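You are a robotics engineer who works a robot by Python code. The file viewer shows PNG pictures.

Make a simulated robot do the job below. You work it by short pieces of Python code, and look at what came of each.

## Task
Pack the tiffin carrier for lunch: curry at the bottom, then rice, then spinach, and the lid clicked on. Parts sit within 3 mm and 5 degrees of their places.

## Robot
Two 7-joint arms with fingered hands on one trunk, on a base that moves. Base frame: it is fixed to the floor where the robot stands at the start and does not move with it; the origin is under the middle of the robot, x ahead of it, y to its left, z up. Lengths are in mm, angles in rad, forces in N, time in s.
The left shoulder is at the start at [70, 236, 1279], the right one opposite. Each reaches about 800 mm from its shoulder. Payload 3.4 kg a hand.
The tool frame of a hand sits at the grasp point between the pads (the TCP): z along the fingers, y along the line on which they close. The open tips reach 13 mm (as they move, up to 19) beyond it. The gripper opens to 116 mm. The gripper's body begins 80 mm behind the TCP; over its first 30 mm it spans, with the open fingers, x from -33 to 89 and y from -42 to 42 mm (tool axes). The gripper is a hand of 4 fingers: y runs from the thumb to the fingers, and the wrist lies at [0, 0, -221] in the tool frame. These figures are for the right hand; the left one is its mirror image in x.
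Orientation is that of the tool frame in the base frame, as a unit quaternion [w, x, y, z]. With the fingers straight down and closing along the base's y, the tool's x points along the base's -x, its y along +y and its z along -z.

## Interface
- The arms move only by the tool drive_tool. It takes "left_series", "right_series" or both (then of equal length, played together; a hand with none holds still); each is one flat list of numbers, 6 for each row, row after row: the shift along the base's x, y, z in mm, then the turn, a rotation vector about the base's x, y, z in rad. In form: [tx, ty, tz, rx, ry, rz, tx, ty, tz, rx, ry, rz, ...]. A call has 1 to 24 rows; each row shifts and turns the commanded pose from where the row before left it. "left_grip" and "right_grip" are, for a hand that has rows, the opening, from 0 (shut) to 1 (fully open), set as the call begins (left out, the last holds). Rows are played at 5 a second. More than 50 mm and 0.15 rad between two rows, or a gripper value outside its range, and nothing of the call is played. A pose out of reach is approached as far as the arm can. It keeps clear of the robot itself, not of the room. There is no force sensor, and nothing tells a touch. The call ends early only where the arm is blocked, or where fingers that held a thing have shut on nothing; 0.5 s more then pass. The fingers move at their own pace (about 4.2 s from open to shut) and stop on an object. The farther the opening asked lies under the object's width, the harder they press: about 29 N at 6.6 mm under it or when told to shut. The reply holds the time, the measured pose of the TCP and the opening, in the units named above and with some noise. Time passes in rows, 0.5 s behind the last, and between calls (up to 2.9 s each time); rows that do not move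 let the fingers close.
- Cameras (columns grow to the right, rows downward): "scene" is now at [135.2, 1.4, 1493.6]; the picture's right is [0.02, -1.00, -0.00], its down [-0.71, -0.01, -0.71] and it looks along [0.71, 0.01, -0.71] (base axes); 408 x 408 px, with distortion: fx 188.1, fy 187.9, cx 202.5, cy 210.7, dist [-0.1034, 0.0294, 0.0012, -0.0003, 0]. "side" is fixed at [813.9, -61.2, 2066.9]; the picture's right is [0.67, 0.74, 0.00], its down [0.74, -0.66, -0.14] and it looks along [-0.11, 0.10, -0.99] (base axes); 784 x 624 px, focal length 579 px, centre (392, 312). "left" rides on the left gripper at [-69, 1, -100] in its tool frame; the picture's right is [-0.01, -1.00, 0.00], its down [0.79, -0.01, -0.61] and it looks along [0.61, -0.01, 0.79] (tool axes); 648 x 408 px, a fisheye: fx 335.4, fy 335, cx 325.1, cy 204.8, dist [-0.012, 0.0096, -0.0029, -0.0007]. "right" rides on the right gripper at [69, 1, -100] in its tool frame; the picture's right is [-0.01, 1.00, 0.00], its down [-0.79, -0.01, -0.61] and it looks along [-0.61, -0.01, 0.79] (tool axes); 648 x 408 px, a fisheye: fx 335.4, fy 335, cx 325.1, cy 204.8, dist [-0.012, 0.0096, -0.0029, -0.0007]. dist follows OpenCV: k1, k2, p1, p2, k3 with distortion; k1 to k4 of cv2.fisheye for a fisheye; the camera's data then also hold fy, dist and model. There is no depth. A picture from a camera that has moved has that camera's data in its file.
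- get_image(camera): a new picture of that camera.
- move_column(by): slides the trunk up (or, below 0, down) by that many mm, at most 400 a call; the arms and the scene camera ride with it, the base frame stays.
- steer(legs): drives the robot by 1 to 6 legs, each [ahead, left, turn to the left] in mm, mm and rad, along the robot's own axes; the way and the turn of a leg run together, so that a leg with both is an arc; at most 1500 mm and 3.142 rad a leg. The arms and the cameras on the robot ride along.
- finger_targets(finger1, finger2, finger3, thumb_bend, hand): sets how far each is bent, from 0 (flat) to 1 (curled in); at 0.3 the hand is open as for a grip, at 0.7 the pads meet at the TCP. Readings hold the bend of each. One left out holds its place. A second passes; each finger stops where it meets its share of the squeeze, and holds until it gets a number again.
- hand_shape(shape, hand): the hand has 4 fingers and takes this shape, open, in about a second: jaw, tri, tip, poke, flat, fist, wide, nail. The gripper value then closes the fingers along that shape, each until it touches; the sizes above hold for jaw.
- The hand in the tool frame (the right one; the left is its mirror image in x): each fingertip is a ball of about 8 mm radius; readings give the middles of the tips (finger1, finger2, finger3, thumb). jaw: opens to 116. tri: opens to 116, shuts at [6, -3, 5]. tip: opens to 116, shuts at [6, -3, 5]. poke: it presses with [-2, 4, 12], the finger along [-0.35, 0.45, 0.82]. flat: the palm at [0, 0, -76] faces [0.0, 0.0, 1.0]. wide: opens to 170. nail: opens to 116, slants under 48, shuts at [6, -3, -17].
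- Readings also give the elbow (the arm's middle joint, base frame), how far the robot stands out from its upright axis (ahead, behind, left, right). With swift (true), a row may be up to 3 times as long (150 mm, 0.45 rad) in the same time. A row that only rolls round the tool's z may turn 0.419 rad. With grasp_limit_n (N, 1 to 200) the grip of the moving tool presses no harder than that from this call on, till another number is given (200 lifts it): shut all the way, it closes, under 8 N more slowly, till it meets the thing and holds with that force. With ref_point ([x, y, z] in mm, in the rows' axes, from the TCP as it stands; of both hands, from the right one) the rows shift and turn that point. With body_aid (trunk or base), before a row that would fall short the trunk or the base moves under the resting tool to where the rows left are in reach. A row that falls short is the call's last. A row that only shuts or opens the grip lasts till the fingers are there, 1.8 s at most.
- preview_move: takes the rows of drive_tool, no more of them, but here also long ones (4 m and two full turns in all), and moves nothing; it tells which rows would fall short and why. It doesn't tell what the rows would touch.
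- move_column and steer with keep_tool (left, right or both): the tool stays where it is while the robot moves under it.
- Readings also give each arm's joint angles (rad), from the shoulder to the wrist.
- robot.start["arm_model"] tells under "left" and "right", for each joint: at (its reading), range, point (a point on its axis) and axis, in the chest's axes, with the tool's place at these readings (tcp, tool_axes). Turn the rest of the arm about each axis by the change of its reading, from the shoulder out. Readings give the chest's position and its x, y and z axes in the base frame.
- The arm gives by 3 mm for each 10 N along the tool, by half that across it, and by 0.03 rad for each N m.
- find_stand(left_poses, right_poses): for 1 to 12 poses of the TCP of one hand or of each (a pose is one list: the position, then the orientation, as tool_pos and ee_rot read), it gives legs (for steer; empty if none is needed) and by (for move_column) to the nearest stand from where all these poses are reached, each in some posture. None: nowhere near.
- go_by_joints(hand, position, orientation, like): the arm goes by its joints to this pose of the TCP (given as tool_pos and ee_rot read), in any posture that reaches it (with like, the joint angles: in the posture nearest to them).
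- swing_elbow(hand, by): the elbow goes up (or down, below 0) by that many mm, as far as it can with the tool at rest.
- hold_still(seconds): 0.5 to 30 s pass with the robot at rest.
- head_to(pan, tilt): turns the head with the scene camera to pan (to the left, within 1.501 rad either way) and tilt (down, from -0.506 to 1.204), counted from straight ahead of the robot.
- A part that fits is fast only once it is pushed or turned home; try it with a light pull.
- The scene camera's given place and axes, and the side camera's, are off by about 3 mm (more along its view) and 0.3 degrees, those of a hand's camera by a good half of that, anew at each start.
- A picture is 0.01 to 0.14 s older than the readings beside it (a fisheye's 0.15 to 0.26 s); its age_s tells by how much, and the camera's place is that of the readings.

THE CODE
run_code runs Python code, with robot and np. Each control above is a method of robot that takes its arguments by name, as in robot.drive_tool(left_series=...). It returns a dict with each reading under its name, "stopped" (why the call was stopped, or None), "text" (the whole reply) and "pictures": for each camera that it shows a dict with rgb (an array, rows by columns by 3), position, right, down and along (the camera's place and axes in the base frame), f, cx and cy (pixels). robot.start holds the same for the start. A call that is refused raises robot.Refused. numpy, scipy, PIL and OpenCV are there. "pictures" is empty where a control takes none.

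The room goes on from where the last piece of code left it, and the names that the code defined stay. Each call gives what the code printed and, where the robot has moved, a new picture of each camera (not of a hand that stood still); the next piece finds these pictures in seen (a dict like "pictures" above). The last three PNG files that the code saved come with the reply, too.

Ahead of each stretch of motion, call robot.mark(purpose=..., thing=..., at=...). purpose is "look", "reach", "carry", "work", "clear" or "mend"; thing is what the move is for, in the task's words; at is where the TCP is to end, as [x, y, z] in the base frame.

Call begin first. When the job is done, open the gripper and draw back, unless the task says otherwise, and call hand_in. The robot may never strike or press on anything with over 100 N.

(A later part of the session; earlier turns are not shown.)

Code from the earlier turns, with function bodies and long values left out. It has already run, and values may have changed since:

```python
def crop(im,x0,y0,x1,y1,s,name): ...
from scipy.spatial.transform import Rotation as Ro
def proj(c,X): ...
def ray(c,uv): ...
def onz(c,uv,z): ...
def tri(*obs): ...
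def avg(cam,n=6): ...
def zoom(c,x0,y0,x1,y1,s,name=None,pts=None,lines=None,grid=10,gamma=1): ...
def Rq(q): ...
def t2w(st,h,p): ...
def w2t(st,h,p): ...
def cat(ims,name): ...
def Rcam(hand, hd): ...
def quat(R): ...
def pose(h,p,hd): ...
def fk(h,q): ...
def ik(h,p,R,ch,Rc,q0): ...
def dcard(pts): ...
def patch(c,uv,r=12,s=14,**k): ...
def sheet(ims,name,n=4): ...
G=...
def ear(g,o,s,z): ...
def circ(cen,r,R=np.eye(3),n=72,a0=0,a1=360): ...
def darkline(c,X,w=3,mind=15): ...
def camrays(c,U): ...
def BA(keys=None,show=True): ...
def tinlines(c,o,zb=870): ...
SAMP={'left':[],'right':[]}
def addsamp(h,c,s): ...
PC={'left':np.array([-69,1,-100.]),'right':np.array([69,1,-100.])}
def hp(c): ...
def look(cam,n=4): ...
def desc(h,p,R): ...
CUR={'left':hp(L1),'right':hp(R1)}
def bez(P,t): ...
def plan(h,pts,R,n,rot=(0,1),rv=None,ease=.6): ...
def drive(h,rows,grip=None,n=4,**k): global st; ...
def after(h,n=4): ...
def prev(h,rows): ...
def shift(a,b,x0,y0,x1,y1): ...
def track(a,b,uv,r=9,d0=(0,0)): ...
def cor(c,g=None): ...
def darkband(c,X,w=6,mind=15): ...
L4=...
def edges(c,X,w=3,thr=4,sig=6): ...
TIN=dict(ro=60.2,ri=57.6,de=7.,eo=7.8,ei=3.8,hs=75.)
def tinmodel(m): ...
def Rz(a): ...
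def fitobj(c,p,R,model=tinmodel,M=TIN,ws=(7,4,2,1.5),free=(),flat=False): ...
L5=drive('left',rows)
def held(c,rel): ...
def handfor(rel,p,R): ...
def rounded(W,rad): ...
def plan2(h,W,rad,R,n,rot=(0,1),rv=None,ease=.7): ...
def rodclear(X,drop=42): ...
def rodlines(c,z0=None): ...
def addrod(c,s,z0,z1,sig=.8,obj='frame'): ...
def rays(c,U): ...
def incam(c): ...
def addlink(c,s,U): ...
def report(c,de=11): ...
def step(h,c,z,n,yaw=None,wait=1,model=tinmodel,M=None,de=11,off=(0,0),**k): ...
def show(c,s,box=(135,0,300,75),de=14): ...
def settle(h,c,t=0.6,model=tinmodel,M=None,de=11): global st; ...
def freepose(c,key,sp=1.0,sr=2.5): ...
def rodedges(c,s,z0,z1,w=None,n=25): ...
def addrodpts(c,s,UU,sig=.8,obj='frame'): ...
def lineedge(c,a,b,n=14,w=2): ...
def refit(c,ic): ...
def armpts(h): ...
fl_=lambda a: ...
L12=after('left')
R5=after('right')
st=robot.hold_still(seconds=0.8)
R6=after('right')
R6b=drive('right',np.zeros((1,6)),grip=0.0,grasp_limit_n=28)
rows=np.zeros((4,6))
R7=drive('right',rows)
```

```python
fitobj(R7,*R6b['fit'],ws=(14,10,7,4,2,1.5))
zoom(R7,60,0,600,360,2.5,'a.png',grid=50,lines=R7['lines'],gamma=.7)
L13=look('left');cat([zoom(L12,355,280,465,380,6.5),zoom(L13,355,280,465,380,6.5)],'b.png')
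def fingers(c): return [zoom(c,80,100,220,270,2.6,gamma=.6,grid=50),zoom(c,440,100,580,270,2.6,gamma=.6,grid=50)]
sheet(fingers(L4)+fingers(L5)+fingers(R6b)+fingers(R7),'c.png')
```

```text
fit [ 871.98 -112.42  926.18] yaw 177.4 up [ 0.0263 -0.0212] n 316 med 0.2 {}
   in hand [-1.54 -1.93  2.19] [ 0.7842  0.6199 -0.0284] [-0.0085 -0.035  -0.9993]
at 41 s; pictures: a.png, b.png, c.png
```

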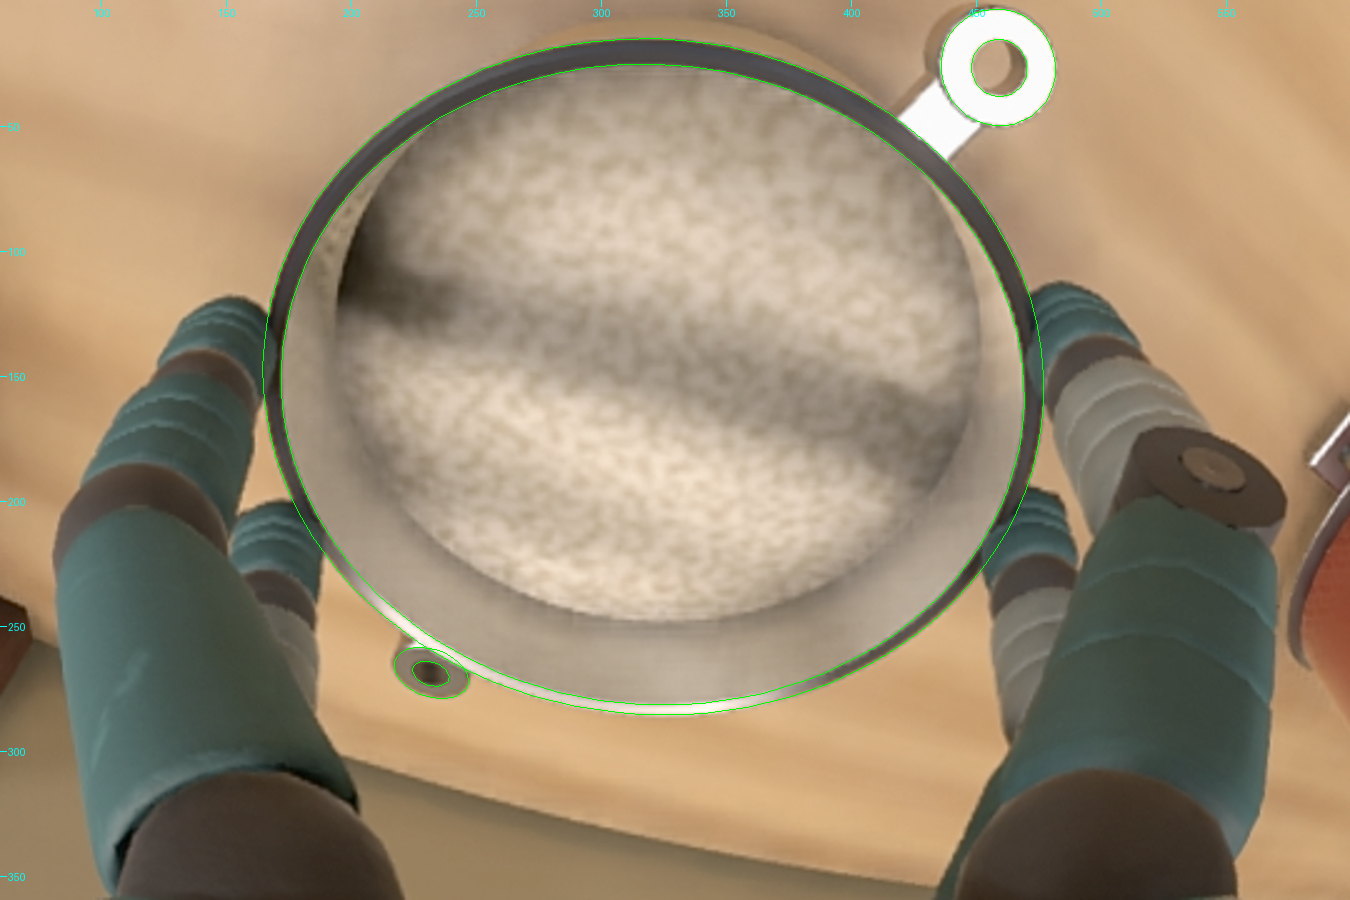

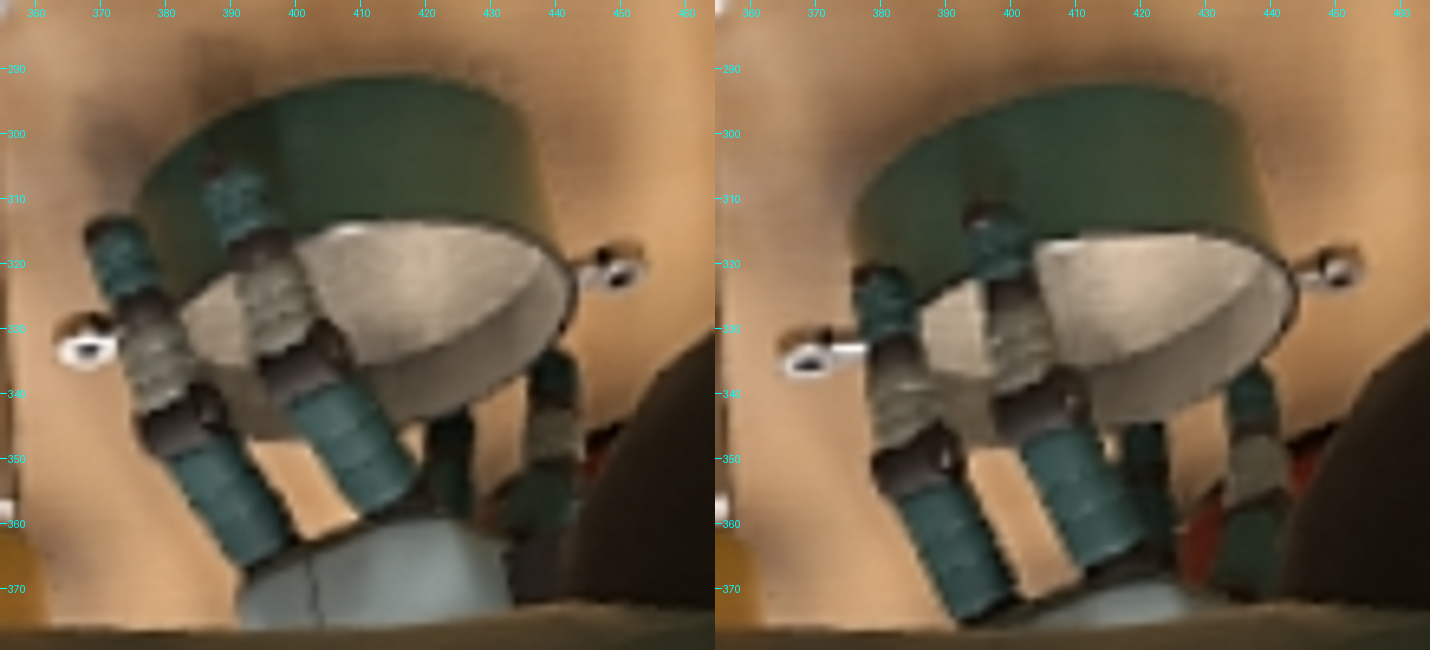

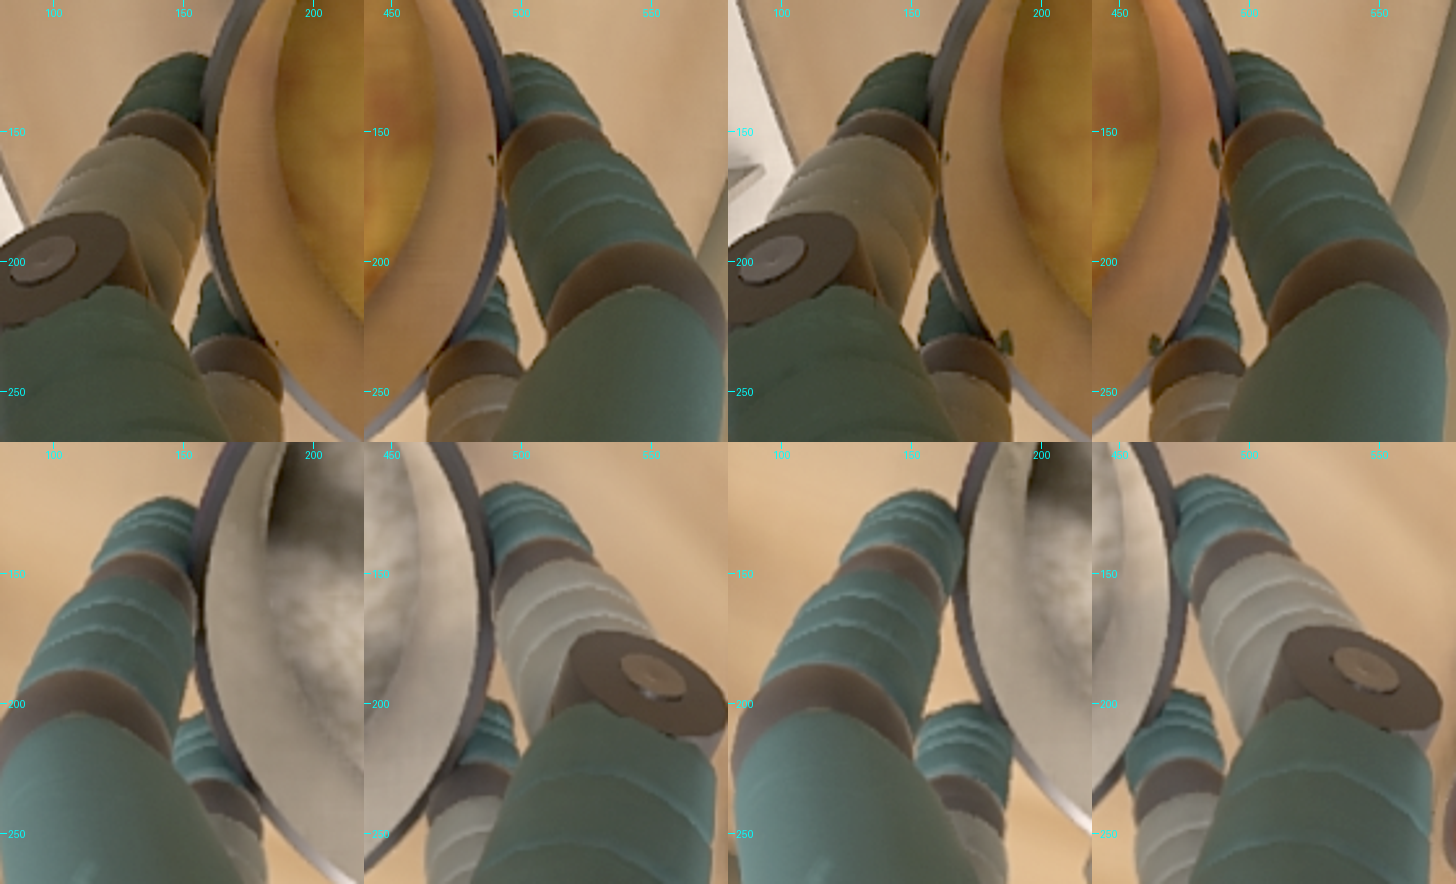

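```python
robot.mark(purpose='mend',thing='rice tin',at=[870,-112,914])
rows=np.zeros((1,6));rows[0,2]=-3
st=robot.drive_tool(right_series=fl_(rows))
c=drive('right',np.zeros((1,6)),grip=0.79);fitobj(c,*R6b['fit'],ws=(14,10,7,4,2,1.5));print(st['right_fingertips'],st['right_bend'])
R8=c
zoom(c,60,0,600,360,2.5,'a.png',grid=50,lines=c['lines'],gamma=.7,pts=proj(cor(c),CUR['right'][0]+np.array(st['right_fingertips'])@CUR['right'][1].T))
```

```text
t 42.9 stop None read [867.3, -112.4, 925.2] cam [ 868.06 -112.64  926.55] hd -144.23 zaxis [-1.0e-04 -3.7e-03 -1.0e+00] w 131.8 elb [664.8, -310.1, 1259.7] q [0.915, 0.545, -1.45, 1.347, -2.084, 1.236, 1.808]
fit [ 869.84 -112.46  924.32] yaw 177.11 up [-0.0006  0.0017] n 323 med 0.2 {}
   in hand [-1.56 -0.89  2.23] [7.809e-01 6.247e-01 5.000e-04] [ 0.0016 -0.0012 -1.    ]
[[19.1, 74.4, -0.5], [-19.3, 75.3, 0.0], [-18.9, -75.9, -0.5], [18.8, -75.2, -0.4]] [0.2, 0.21, 0.19, 0.31]
at 43 s; pictures: scene, right, side, a.png
```

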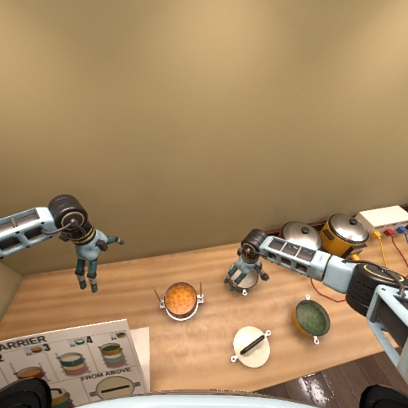

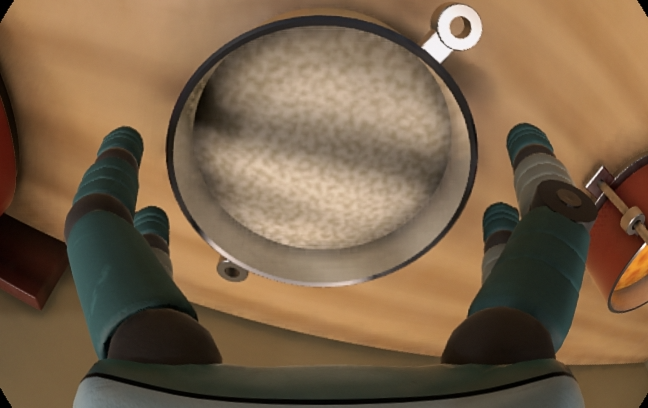

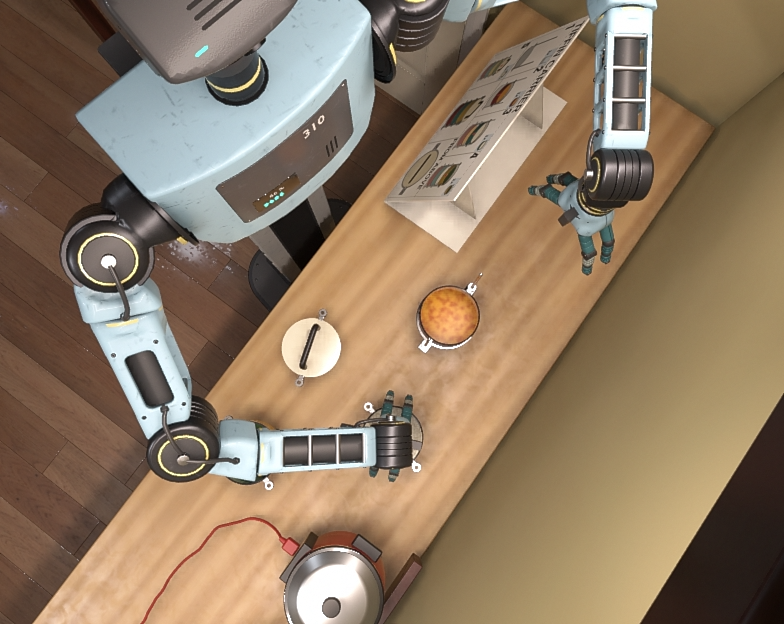

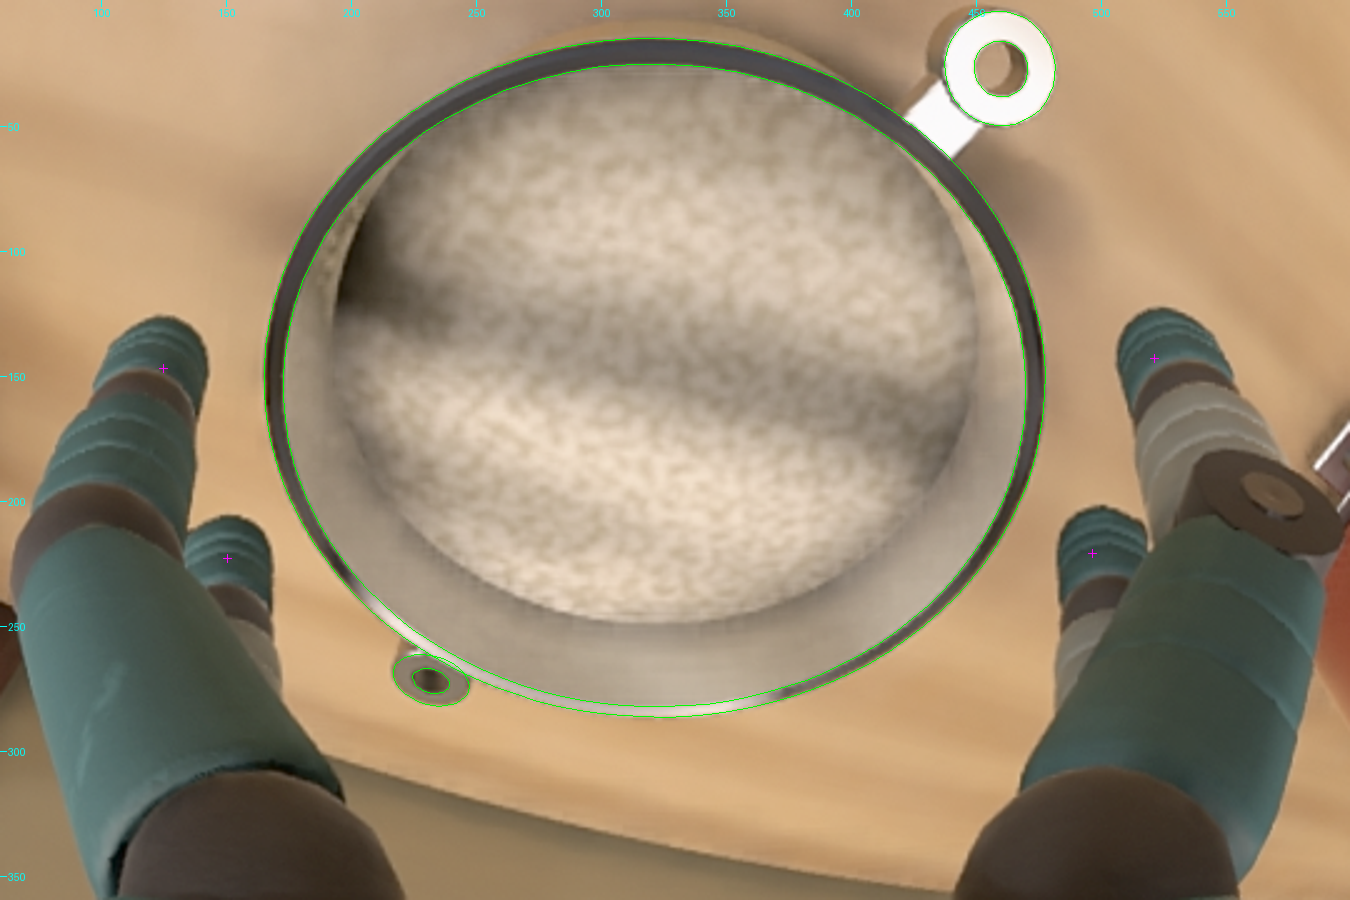

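```python
d=CUR['right'][1]@(R8['rel'][0]-np.array([0,-.6,-10.]));print(d)
rows=np.zeros((2,6));rows[:,:3]=d/2;rows[:,5]=np.radians(-.3)
R9=drive('right',rows);fitobj(R9,*R8['fit'],ws=(10,7,4,2,1.5))
R10=drive('right',np.zeros((1,6)),grip=0.0,grasp_limit_n=24);fitobj(R10,*R9['fit'],ws=(10,7,4,2,1.5));print(st['right_fingertips'],st['right_bend']);print(st['text'][:300])
zoom(R10,60,0,600,360,2.5,'a.png',grid=50,gamma=.7)
```

```text
[  1.43016242   0.63397863 -12.23739129]
t 43.8 stop None read [869.3, -112.0, 912.5] cam [ 871.14 -111.13  913.33] hd -144.62 zaxis [-0.003  -0.0027 -1.    ] w 132.3 elb [661.0, -305.1, 1254.6] q [0.901, 0.517, -1.454, 1.293, -2.089, 1.211, 1.799]
fit [ 869.27 -111.3   922.53] yaw 175.8 up [0.001  0.0277] n 213 med 0.33 {}
   in hand [ 1.66  0.94 -9.2 ] [0.7707 0.6372 0.0038] [-0.0129  0.0216 -0.9997]
t 45.5 stop None read [871.0, -111.3, 914.3] cam [ 869.55 -110.08  914.73] hd -144.57 zaxis [-2.6e-03 -6.0e-04 -1.0e+00] w 111.9 elb [664.5, -305.3, 1257.7] q [0.901, 0.518, -1.452, 1.297, -2.086, 1.211, 1.794]
fit [ 870.56 -111.62  923.04] yaw 176.93 up [ 0.0011 -0.0007] n 303 med 0.19 {}
   in hand [ 0.09 -1.83 -8.31] [0.7826 0.6225 0.0014] [ 1.9e-03 -1.0e-04 -1.0e+00]
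[[18.8, 58.3, 6.0], [-18.4, 60.5, 6.0], [-19.9, -68.7, 3.1], [20.0, -66.4, 3.7]] [0.35, 0.34, 0.27, 0.32]
clock: 45.5
left_tool_pos: [798.7, 350.4, 1118.7]
left_ee_rot: [-0.001, -0.641, 0.768, -0.001]
left_width: 144.2
left_shape: wide
left_bend: [0.14, 0.15, 0.14, 0.31]
left_fingertips: [[-18.3, 80.0, -4.9], [19.1, 80.0, -3.6], [19.4, -82.5, -4.6], [-19.1, -81.2, -4.9]]
left_joint angles: [1.408, 1.302
at 46 s; pictures: scene, right, side, a.png
```

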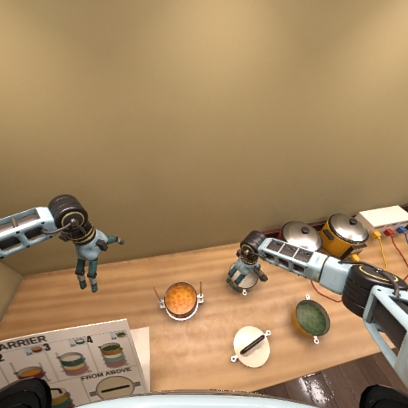

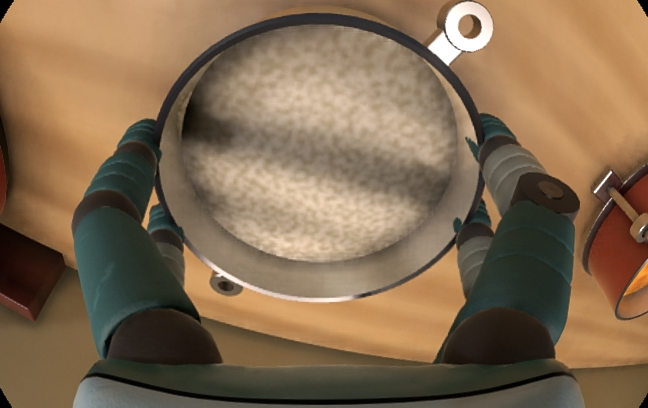

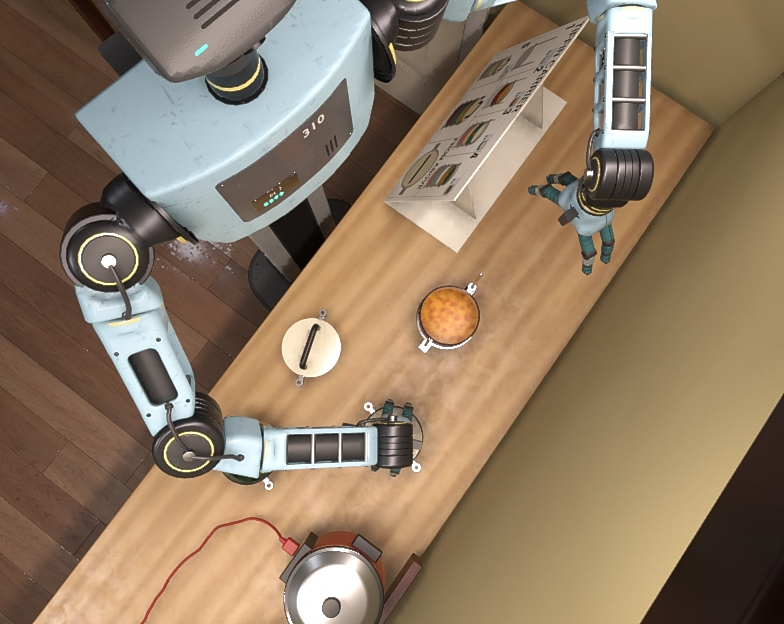

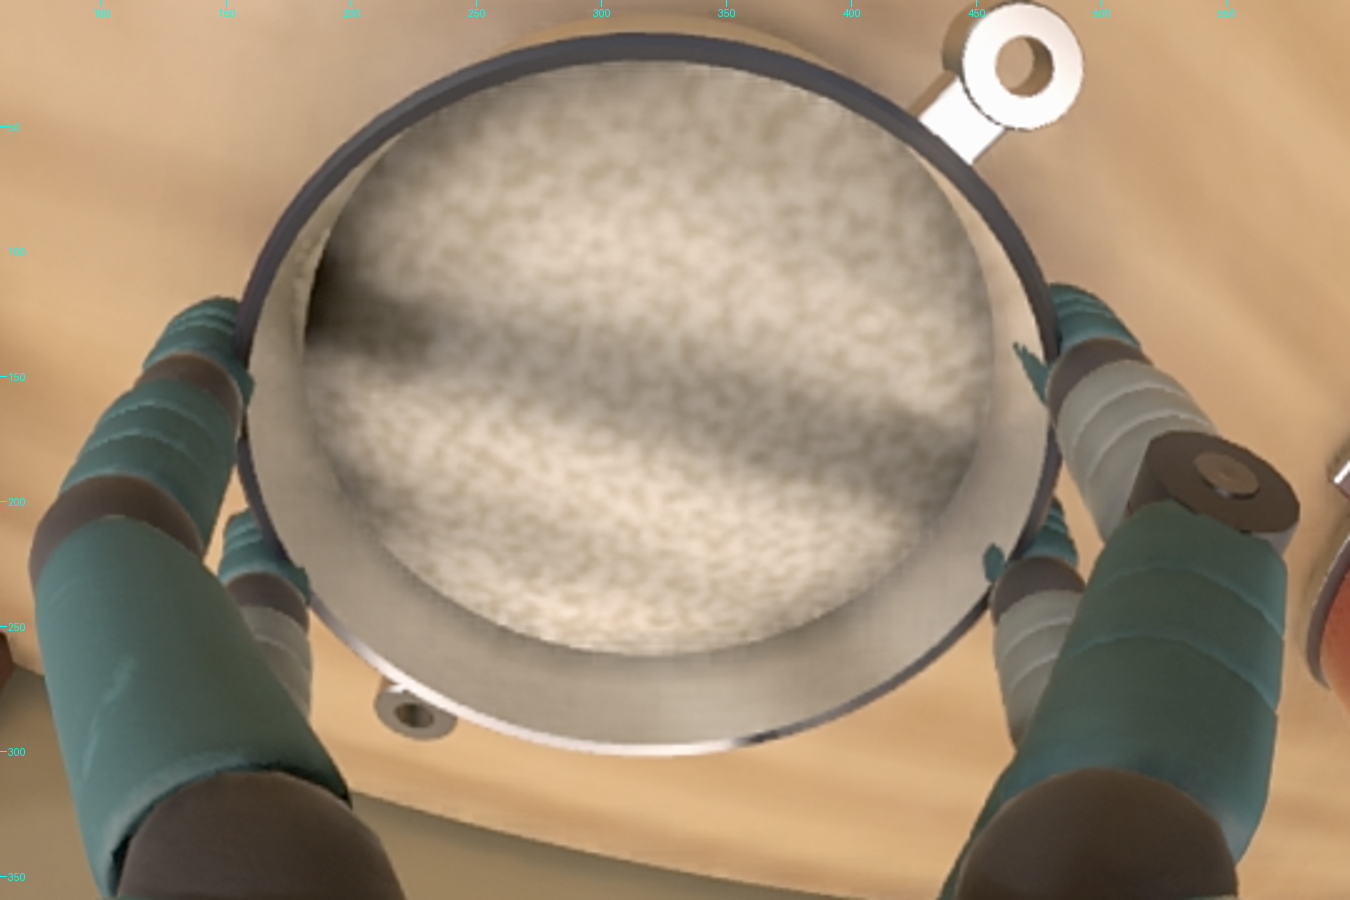

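```python
robot.mark(purpose='carry',thing='rice tin',at=[770,129,968])
rows=np.zeros((3,6));rows[:,2]=[4,6,7]
R11=drive('right',rows);fitobj(R11,*held(R11,R10['rel']),ws=(14,10,7,4,2,1.5));print(st['right_fingertips'],st['right_bend'])
zoom(R11,60,0,600,360,2.5,'a.png',grid=50,lines=R11['lines'],gamma=.7)
```

```text
t 46.7 stop None read [869.0, -112.8, 927.9] cam [ 869.83 -111.6   929.55] hd -144.80 zaxis [-0.0014 -0.0045 -1.    ] w 111.8 elb [663.6, -310.8, 1262.0] q [0.918, 0.546, -1.443, 1.356, -2.084, 1.248, 1.82]
fit [ 871.   -113.51  937.43] yaw 176.13 up [0.012  0.0101] n 308 med 0.2 {}
   in hand [ 0.17 -2.26 -7.87] [ 0.7764  0.6302 -0.0102] [-0.0119 -0.0016 -0.9999]
[[18.8, 58.3, 6.0], [-18.8, 59.6, 6.5], [-19.9, -68.7, 3.1], [20.7, -68.1, 2.0]] [0.35, 0.35, 0.28, 0.32]
at 47 s; pictures: scene, right, side, a.png
```

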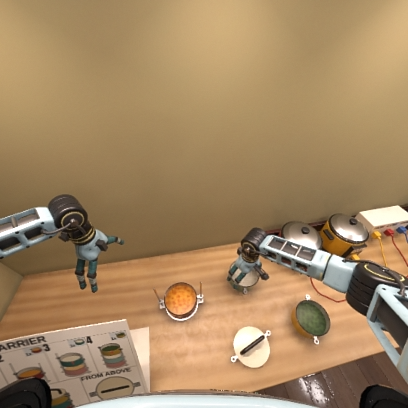

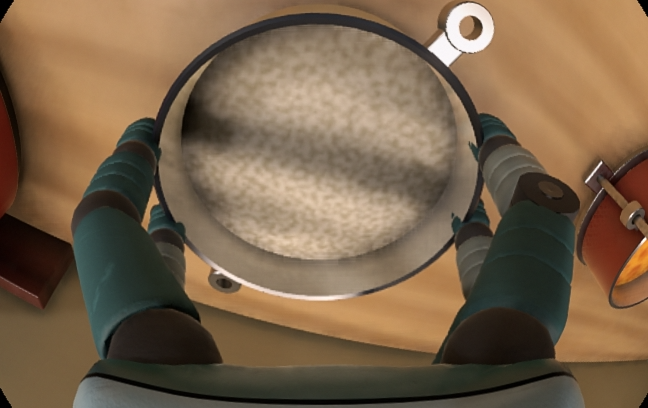

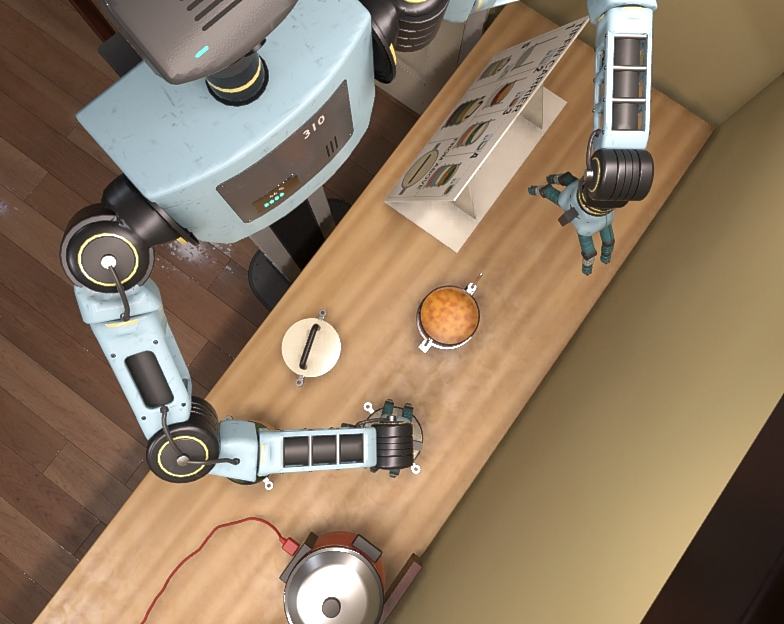

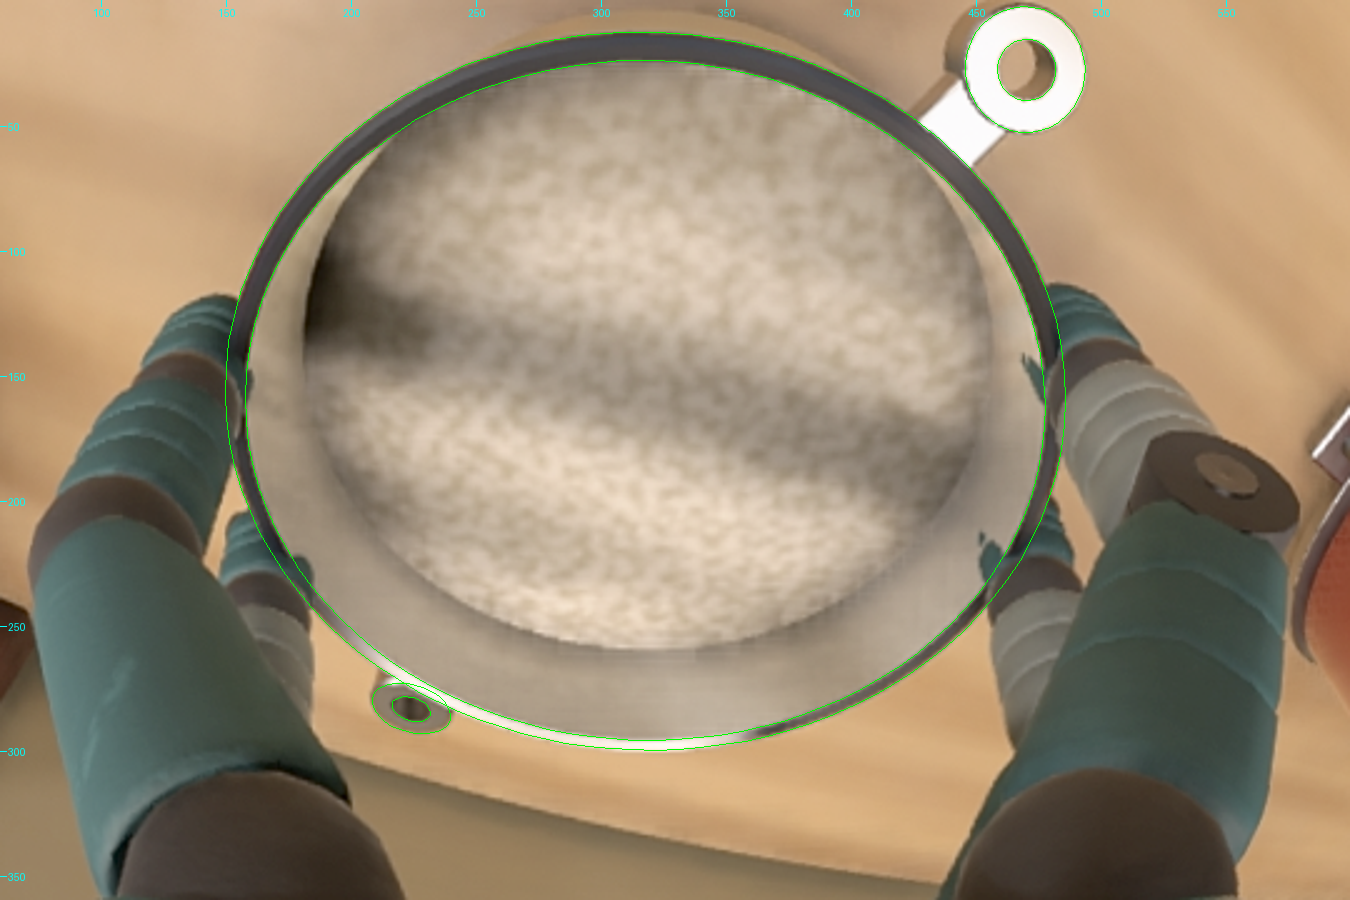

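```python
def flip(c): c['rel']=(c['rel'][0],c['rel'][1]@Rz(180))
flip(R11)
def best(h):
    # mean of the two independent pose readings
    p,R=CUR[h];off=PC[h]-np.mean([s[0] for s in SAMP[h]],0);q=np.array(st[h+'_tool_pos'])-R@off
    CUR[h]=((p+q)/2,Ro.from_matrix([R,Rq(st[h+'_ee_rot'])]).mean().as_matrix())
best('right')
tp,tR=handfor(R11['rel'],[*G['frame'][:2],1069],Rz(G['frame'][2]));print(desc('right',tp,tR))
p0=CUR['right'][0]
rows,X=plan2('right',[[p0[0],p0[1],1118],[tp[0],tp[1],1115],tp],[(120,95),(35,25)],tR,22,rot=(.05,.85))
print(rodclear(X,44),rows[:,5].sum());prev('right',rows)
assert min(rodclear(X,44))>7
R12=drive('right',np.r_[rows,np.zeros((1,6))],n=6)
fitobj(R12,*held(R12,R11['rel']));report(R12)
def trio(c,model=tinmodel,M=TIN,s=None,l=None,z0=1000):
    s=s or look('side',4);l=l or look('left',4);c['s']=s;c['l']=l;p,R=c['fit']
    ln=lambda v:[proj(cor(v),p+X@R.T) for X in model(M)]+rodlines(v,z0)
    box=(370,0,520,75)
    sheet([zoom(c,*box,6,gamma=.7,lines=rodlines(c)+[proj(cor(c),p+circ([-75,0,-14],3.9)@R.T)]),zoom(c,*box,6,gamma=.7)],'a.png',1)
    cat([zoom(l,275,235,365,335,8,lines=ln(l),gamma=.7),zoom(l,275,235,365,335,8,gamma=.7)],'b.png')
    cat([zoom(s,410,258,500,358,8,lines=ln(s)),zoom(s,410,258,500,358,8)],'c.png')
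trio(R12)
```

```text
[ 768.74  127.95 1061.12] hd -41.65 zaxis [-0.0079  0.0091 -0.9999]
max step 28.6 0.125
[12.7, 10.1] 1.8006594895747894
every row is in reach
right fingertips at the last pose, as now bent (base frame): [[745.0, 72.0, 1054.0], [716.0, 97.0, 1055.0], [800.0, 193.0, 1058.0], [829.0, 166.0, 1059.0]]
t 51.9 stop None read [770.8, 128.9, 1061.6] cam [ 769.42  130.42 1061.91] hd -41.37 zaxis [-0.0107  0.0076 -0.9999] w 111.8 elb [719.6, -174.2, 1309.6] q [1.218, 0.038, -1.604, 1.517, -1.915, 1.497, 0.651]
fit [ 771.12  132.16 1069.33] yaw 99.41 up [-0.0113  0.0187] n 313 med 0.22 {}
   in hand [ 0.03 -2.42 -7.42] [-0.7743 -0.6321  0.0296] [-0.0339 -0.0052 -0.9994]
   eyelet-rod [ 0.65  2.54 14.83] [ 0.99  2.45 17.87]
at 52 s; pictures: scene, right, side, a.png, b.png, c.png
```

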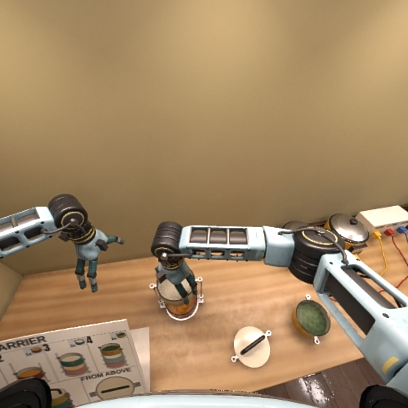

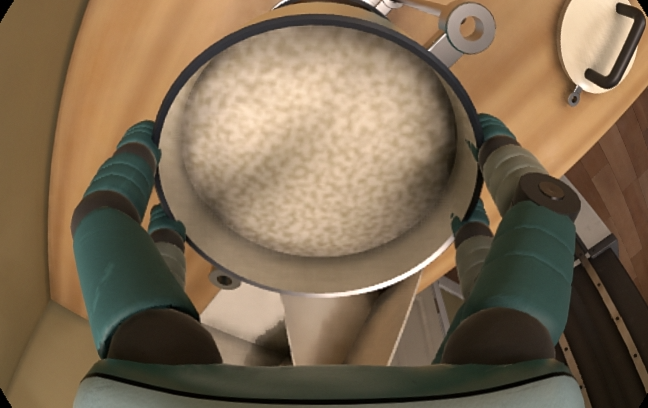

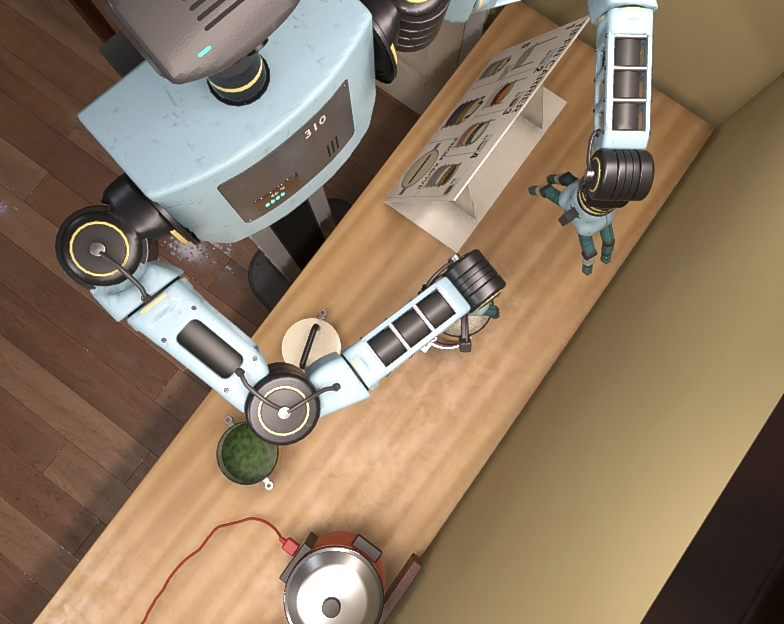

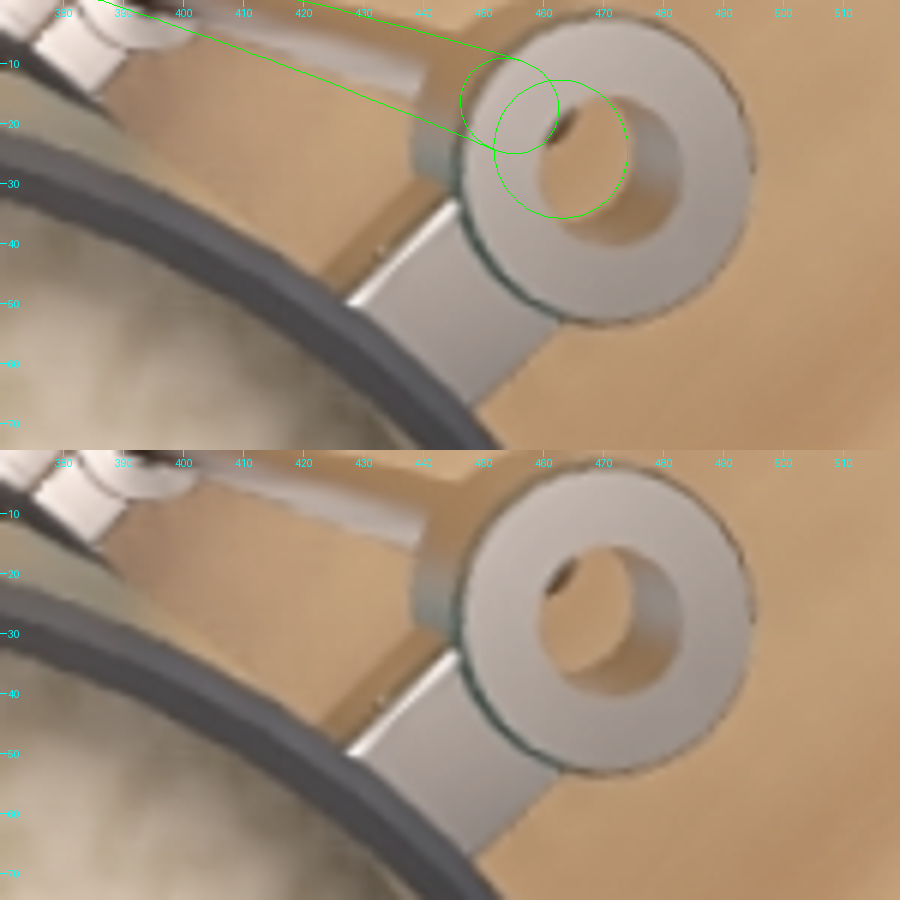

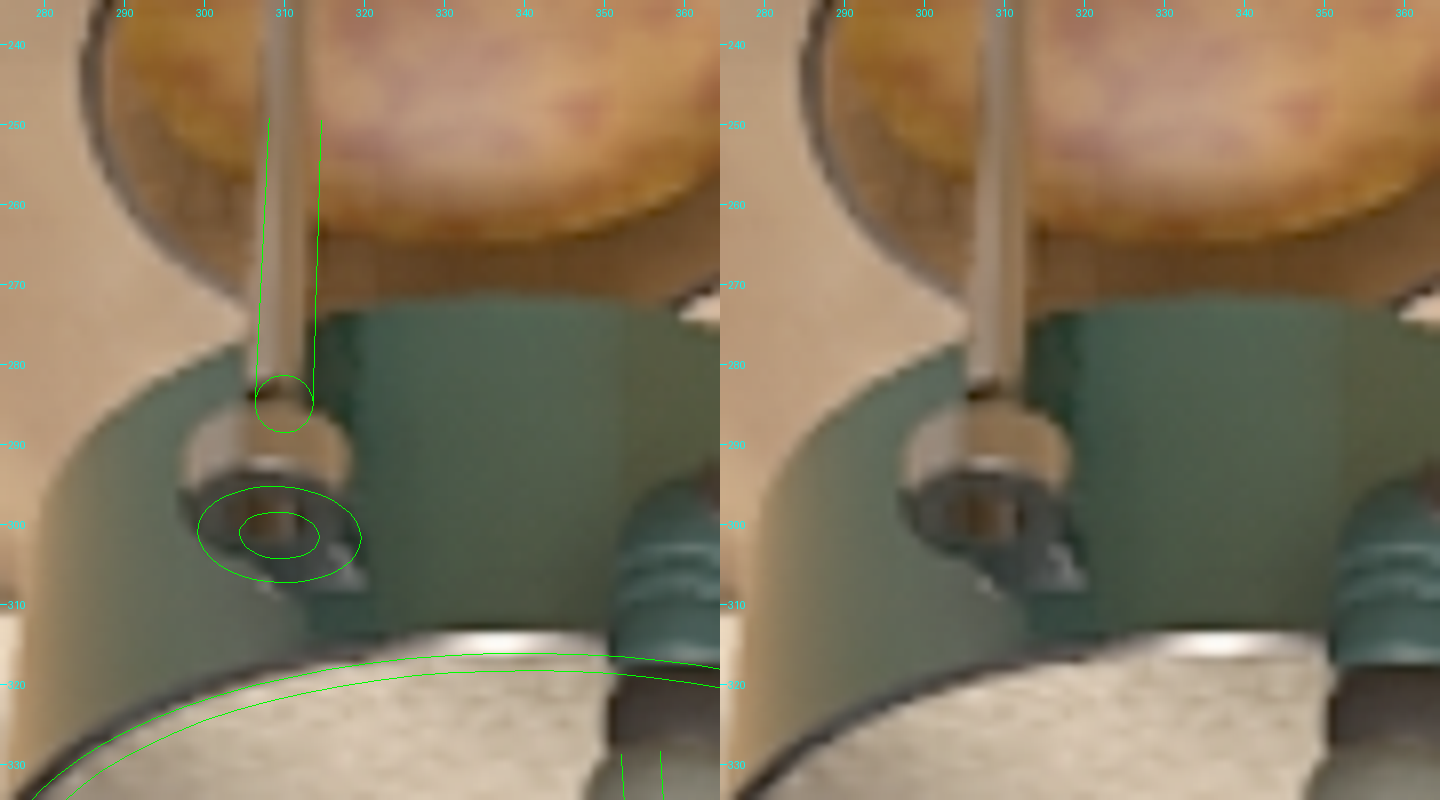

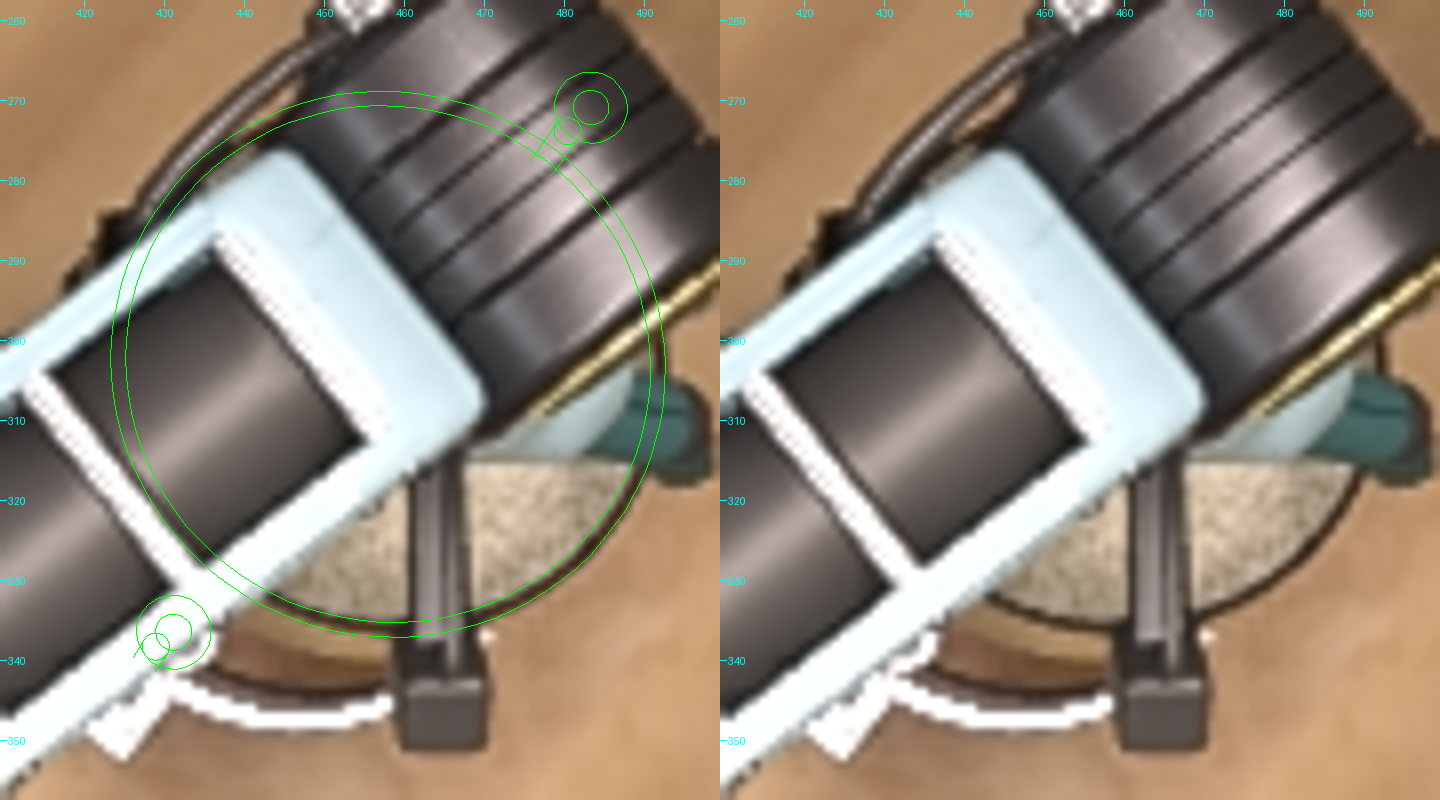

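```python
sheet([patch(L12,(309,284)),patch(L12,(355,357)),patch(L12,(250,311)),patch(L12,(306,342)),patch(L12,(368,333)),patch(L12,(450,321)),patch(L12,(313,176)),patch(L13,(309,284))],'a.png')
zoom(R12,540,0,648,115,8,'b.png',pts=proj(cor(R12),ear(G,'lid',1,'zl')))
zoom(R12,395,0,480,45,16,'c.png',gamma=.8,grid=5)
```

```text
at 52 s; pictures: a.png, b.png, c.png
```

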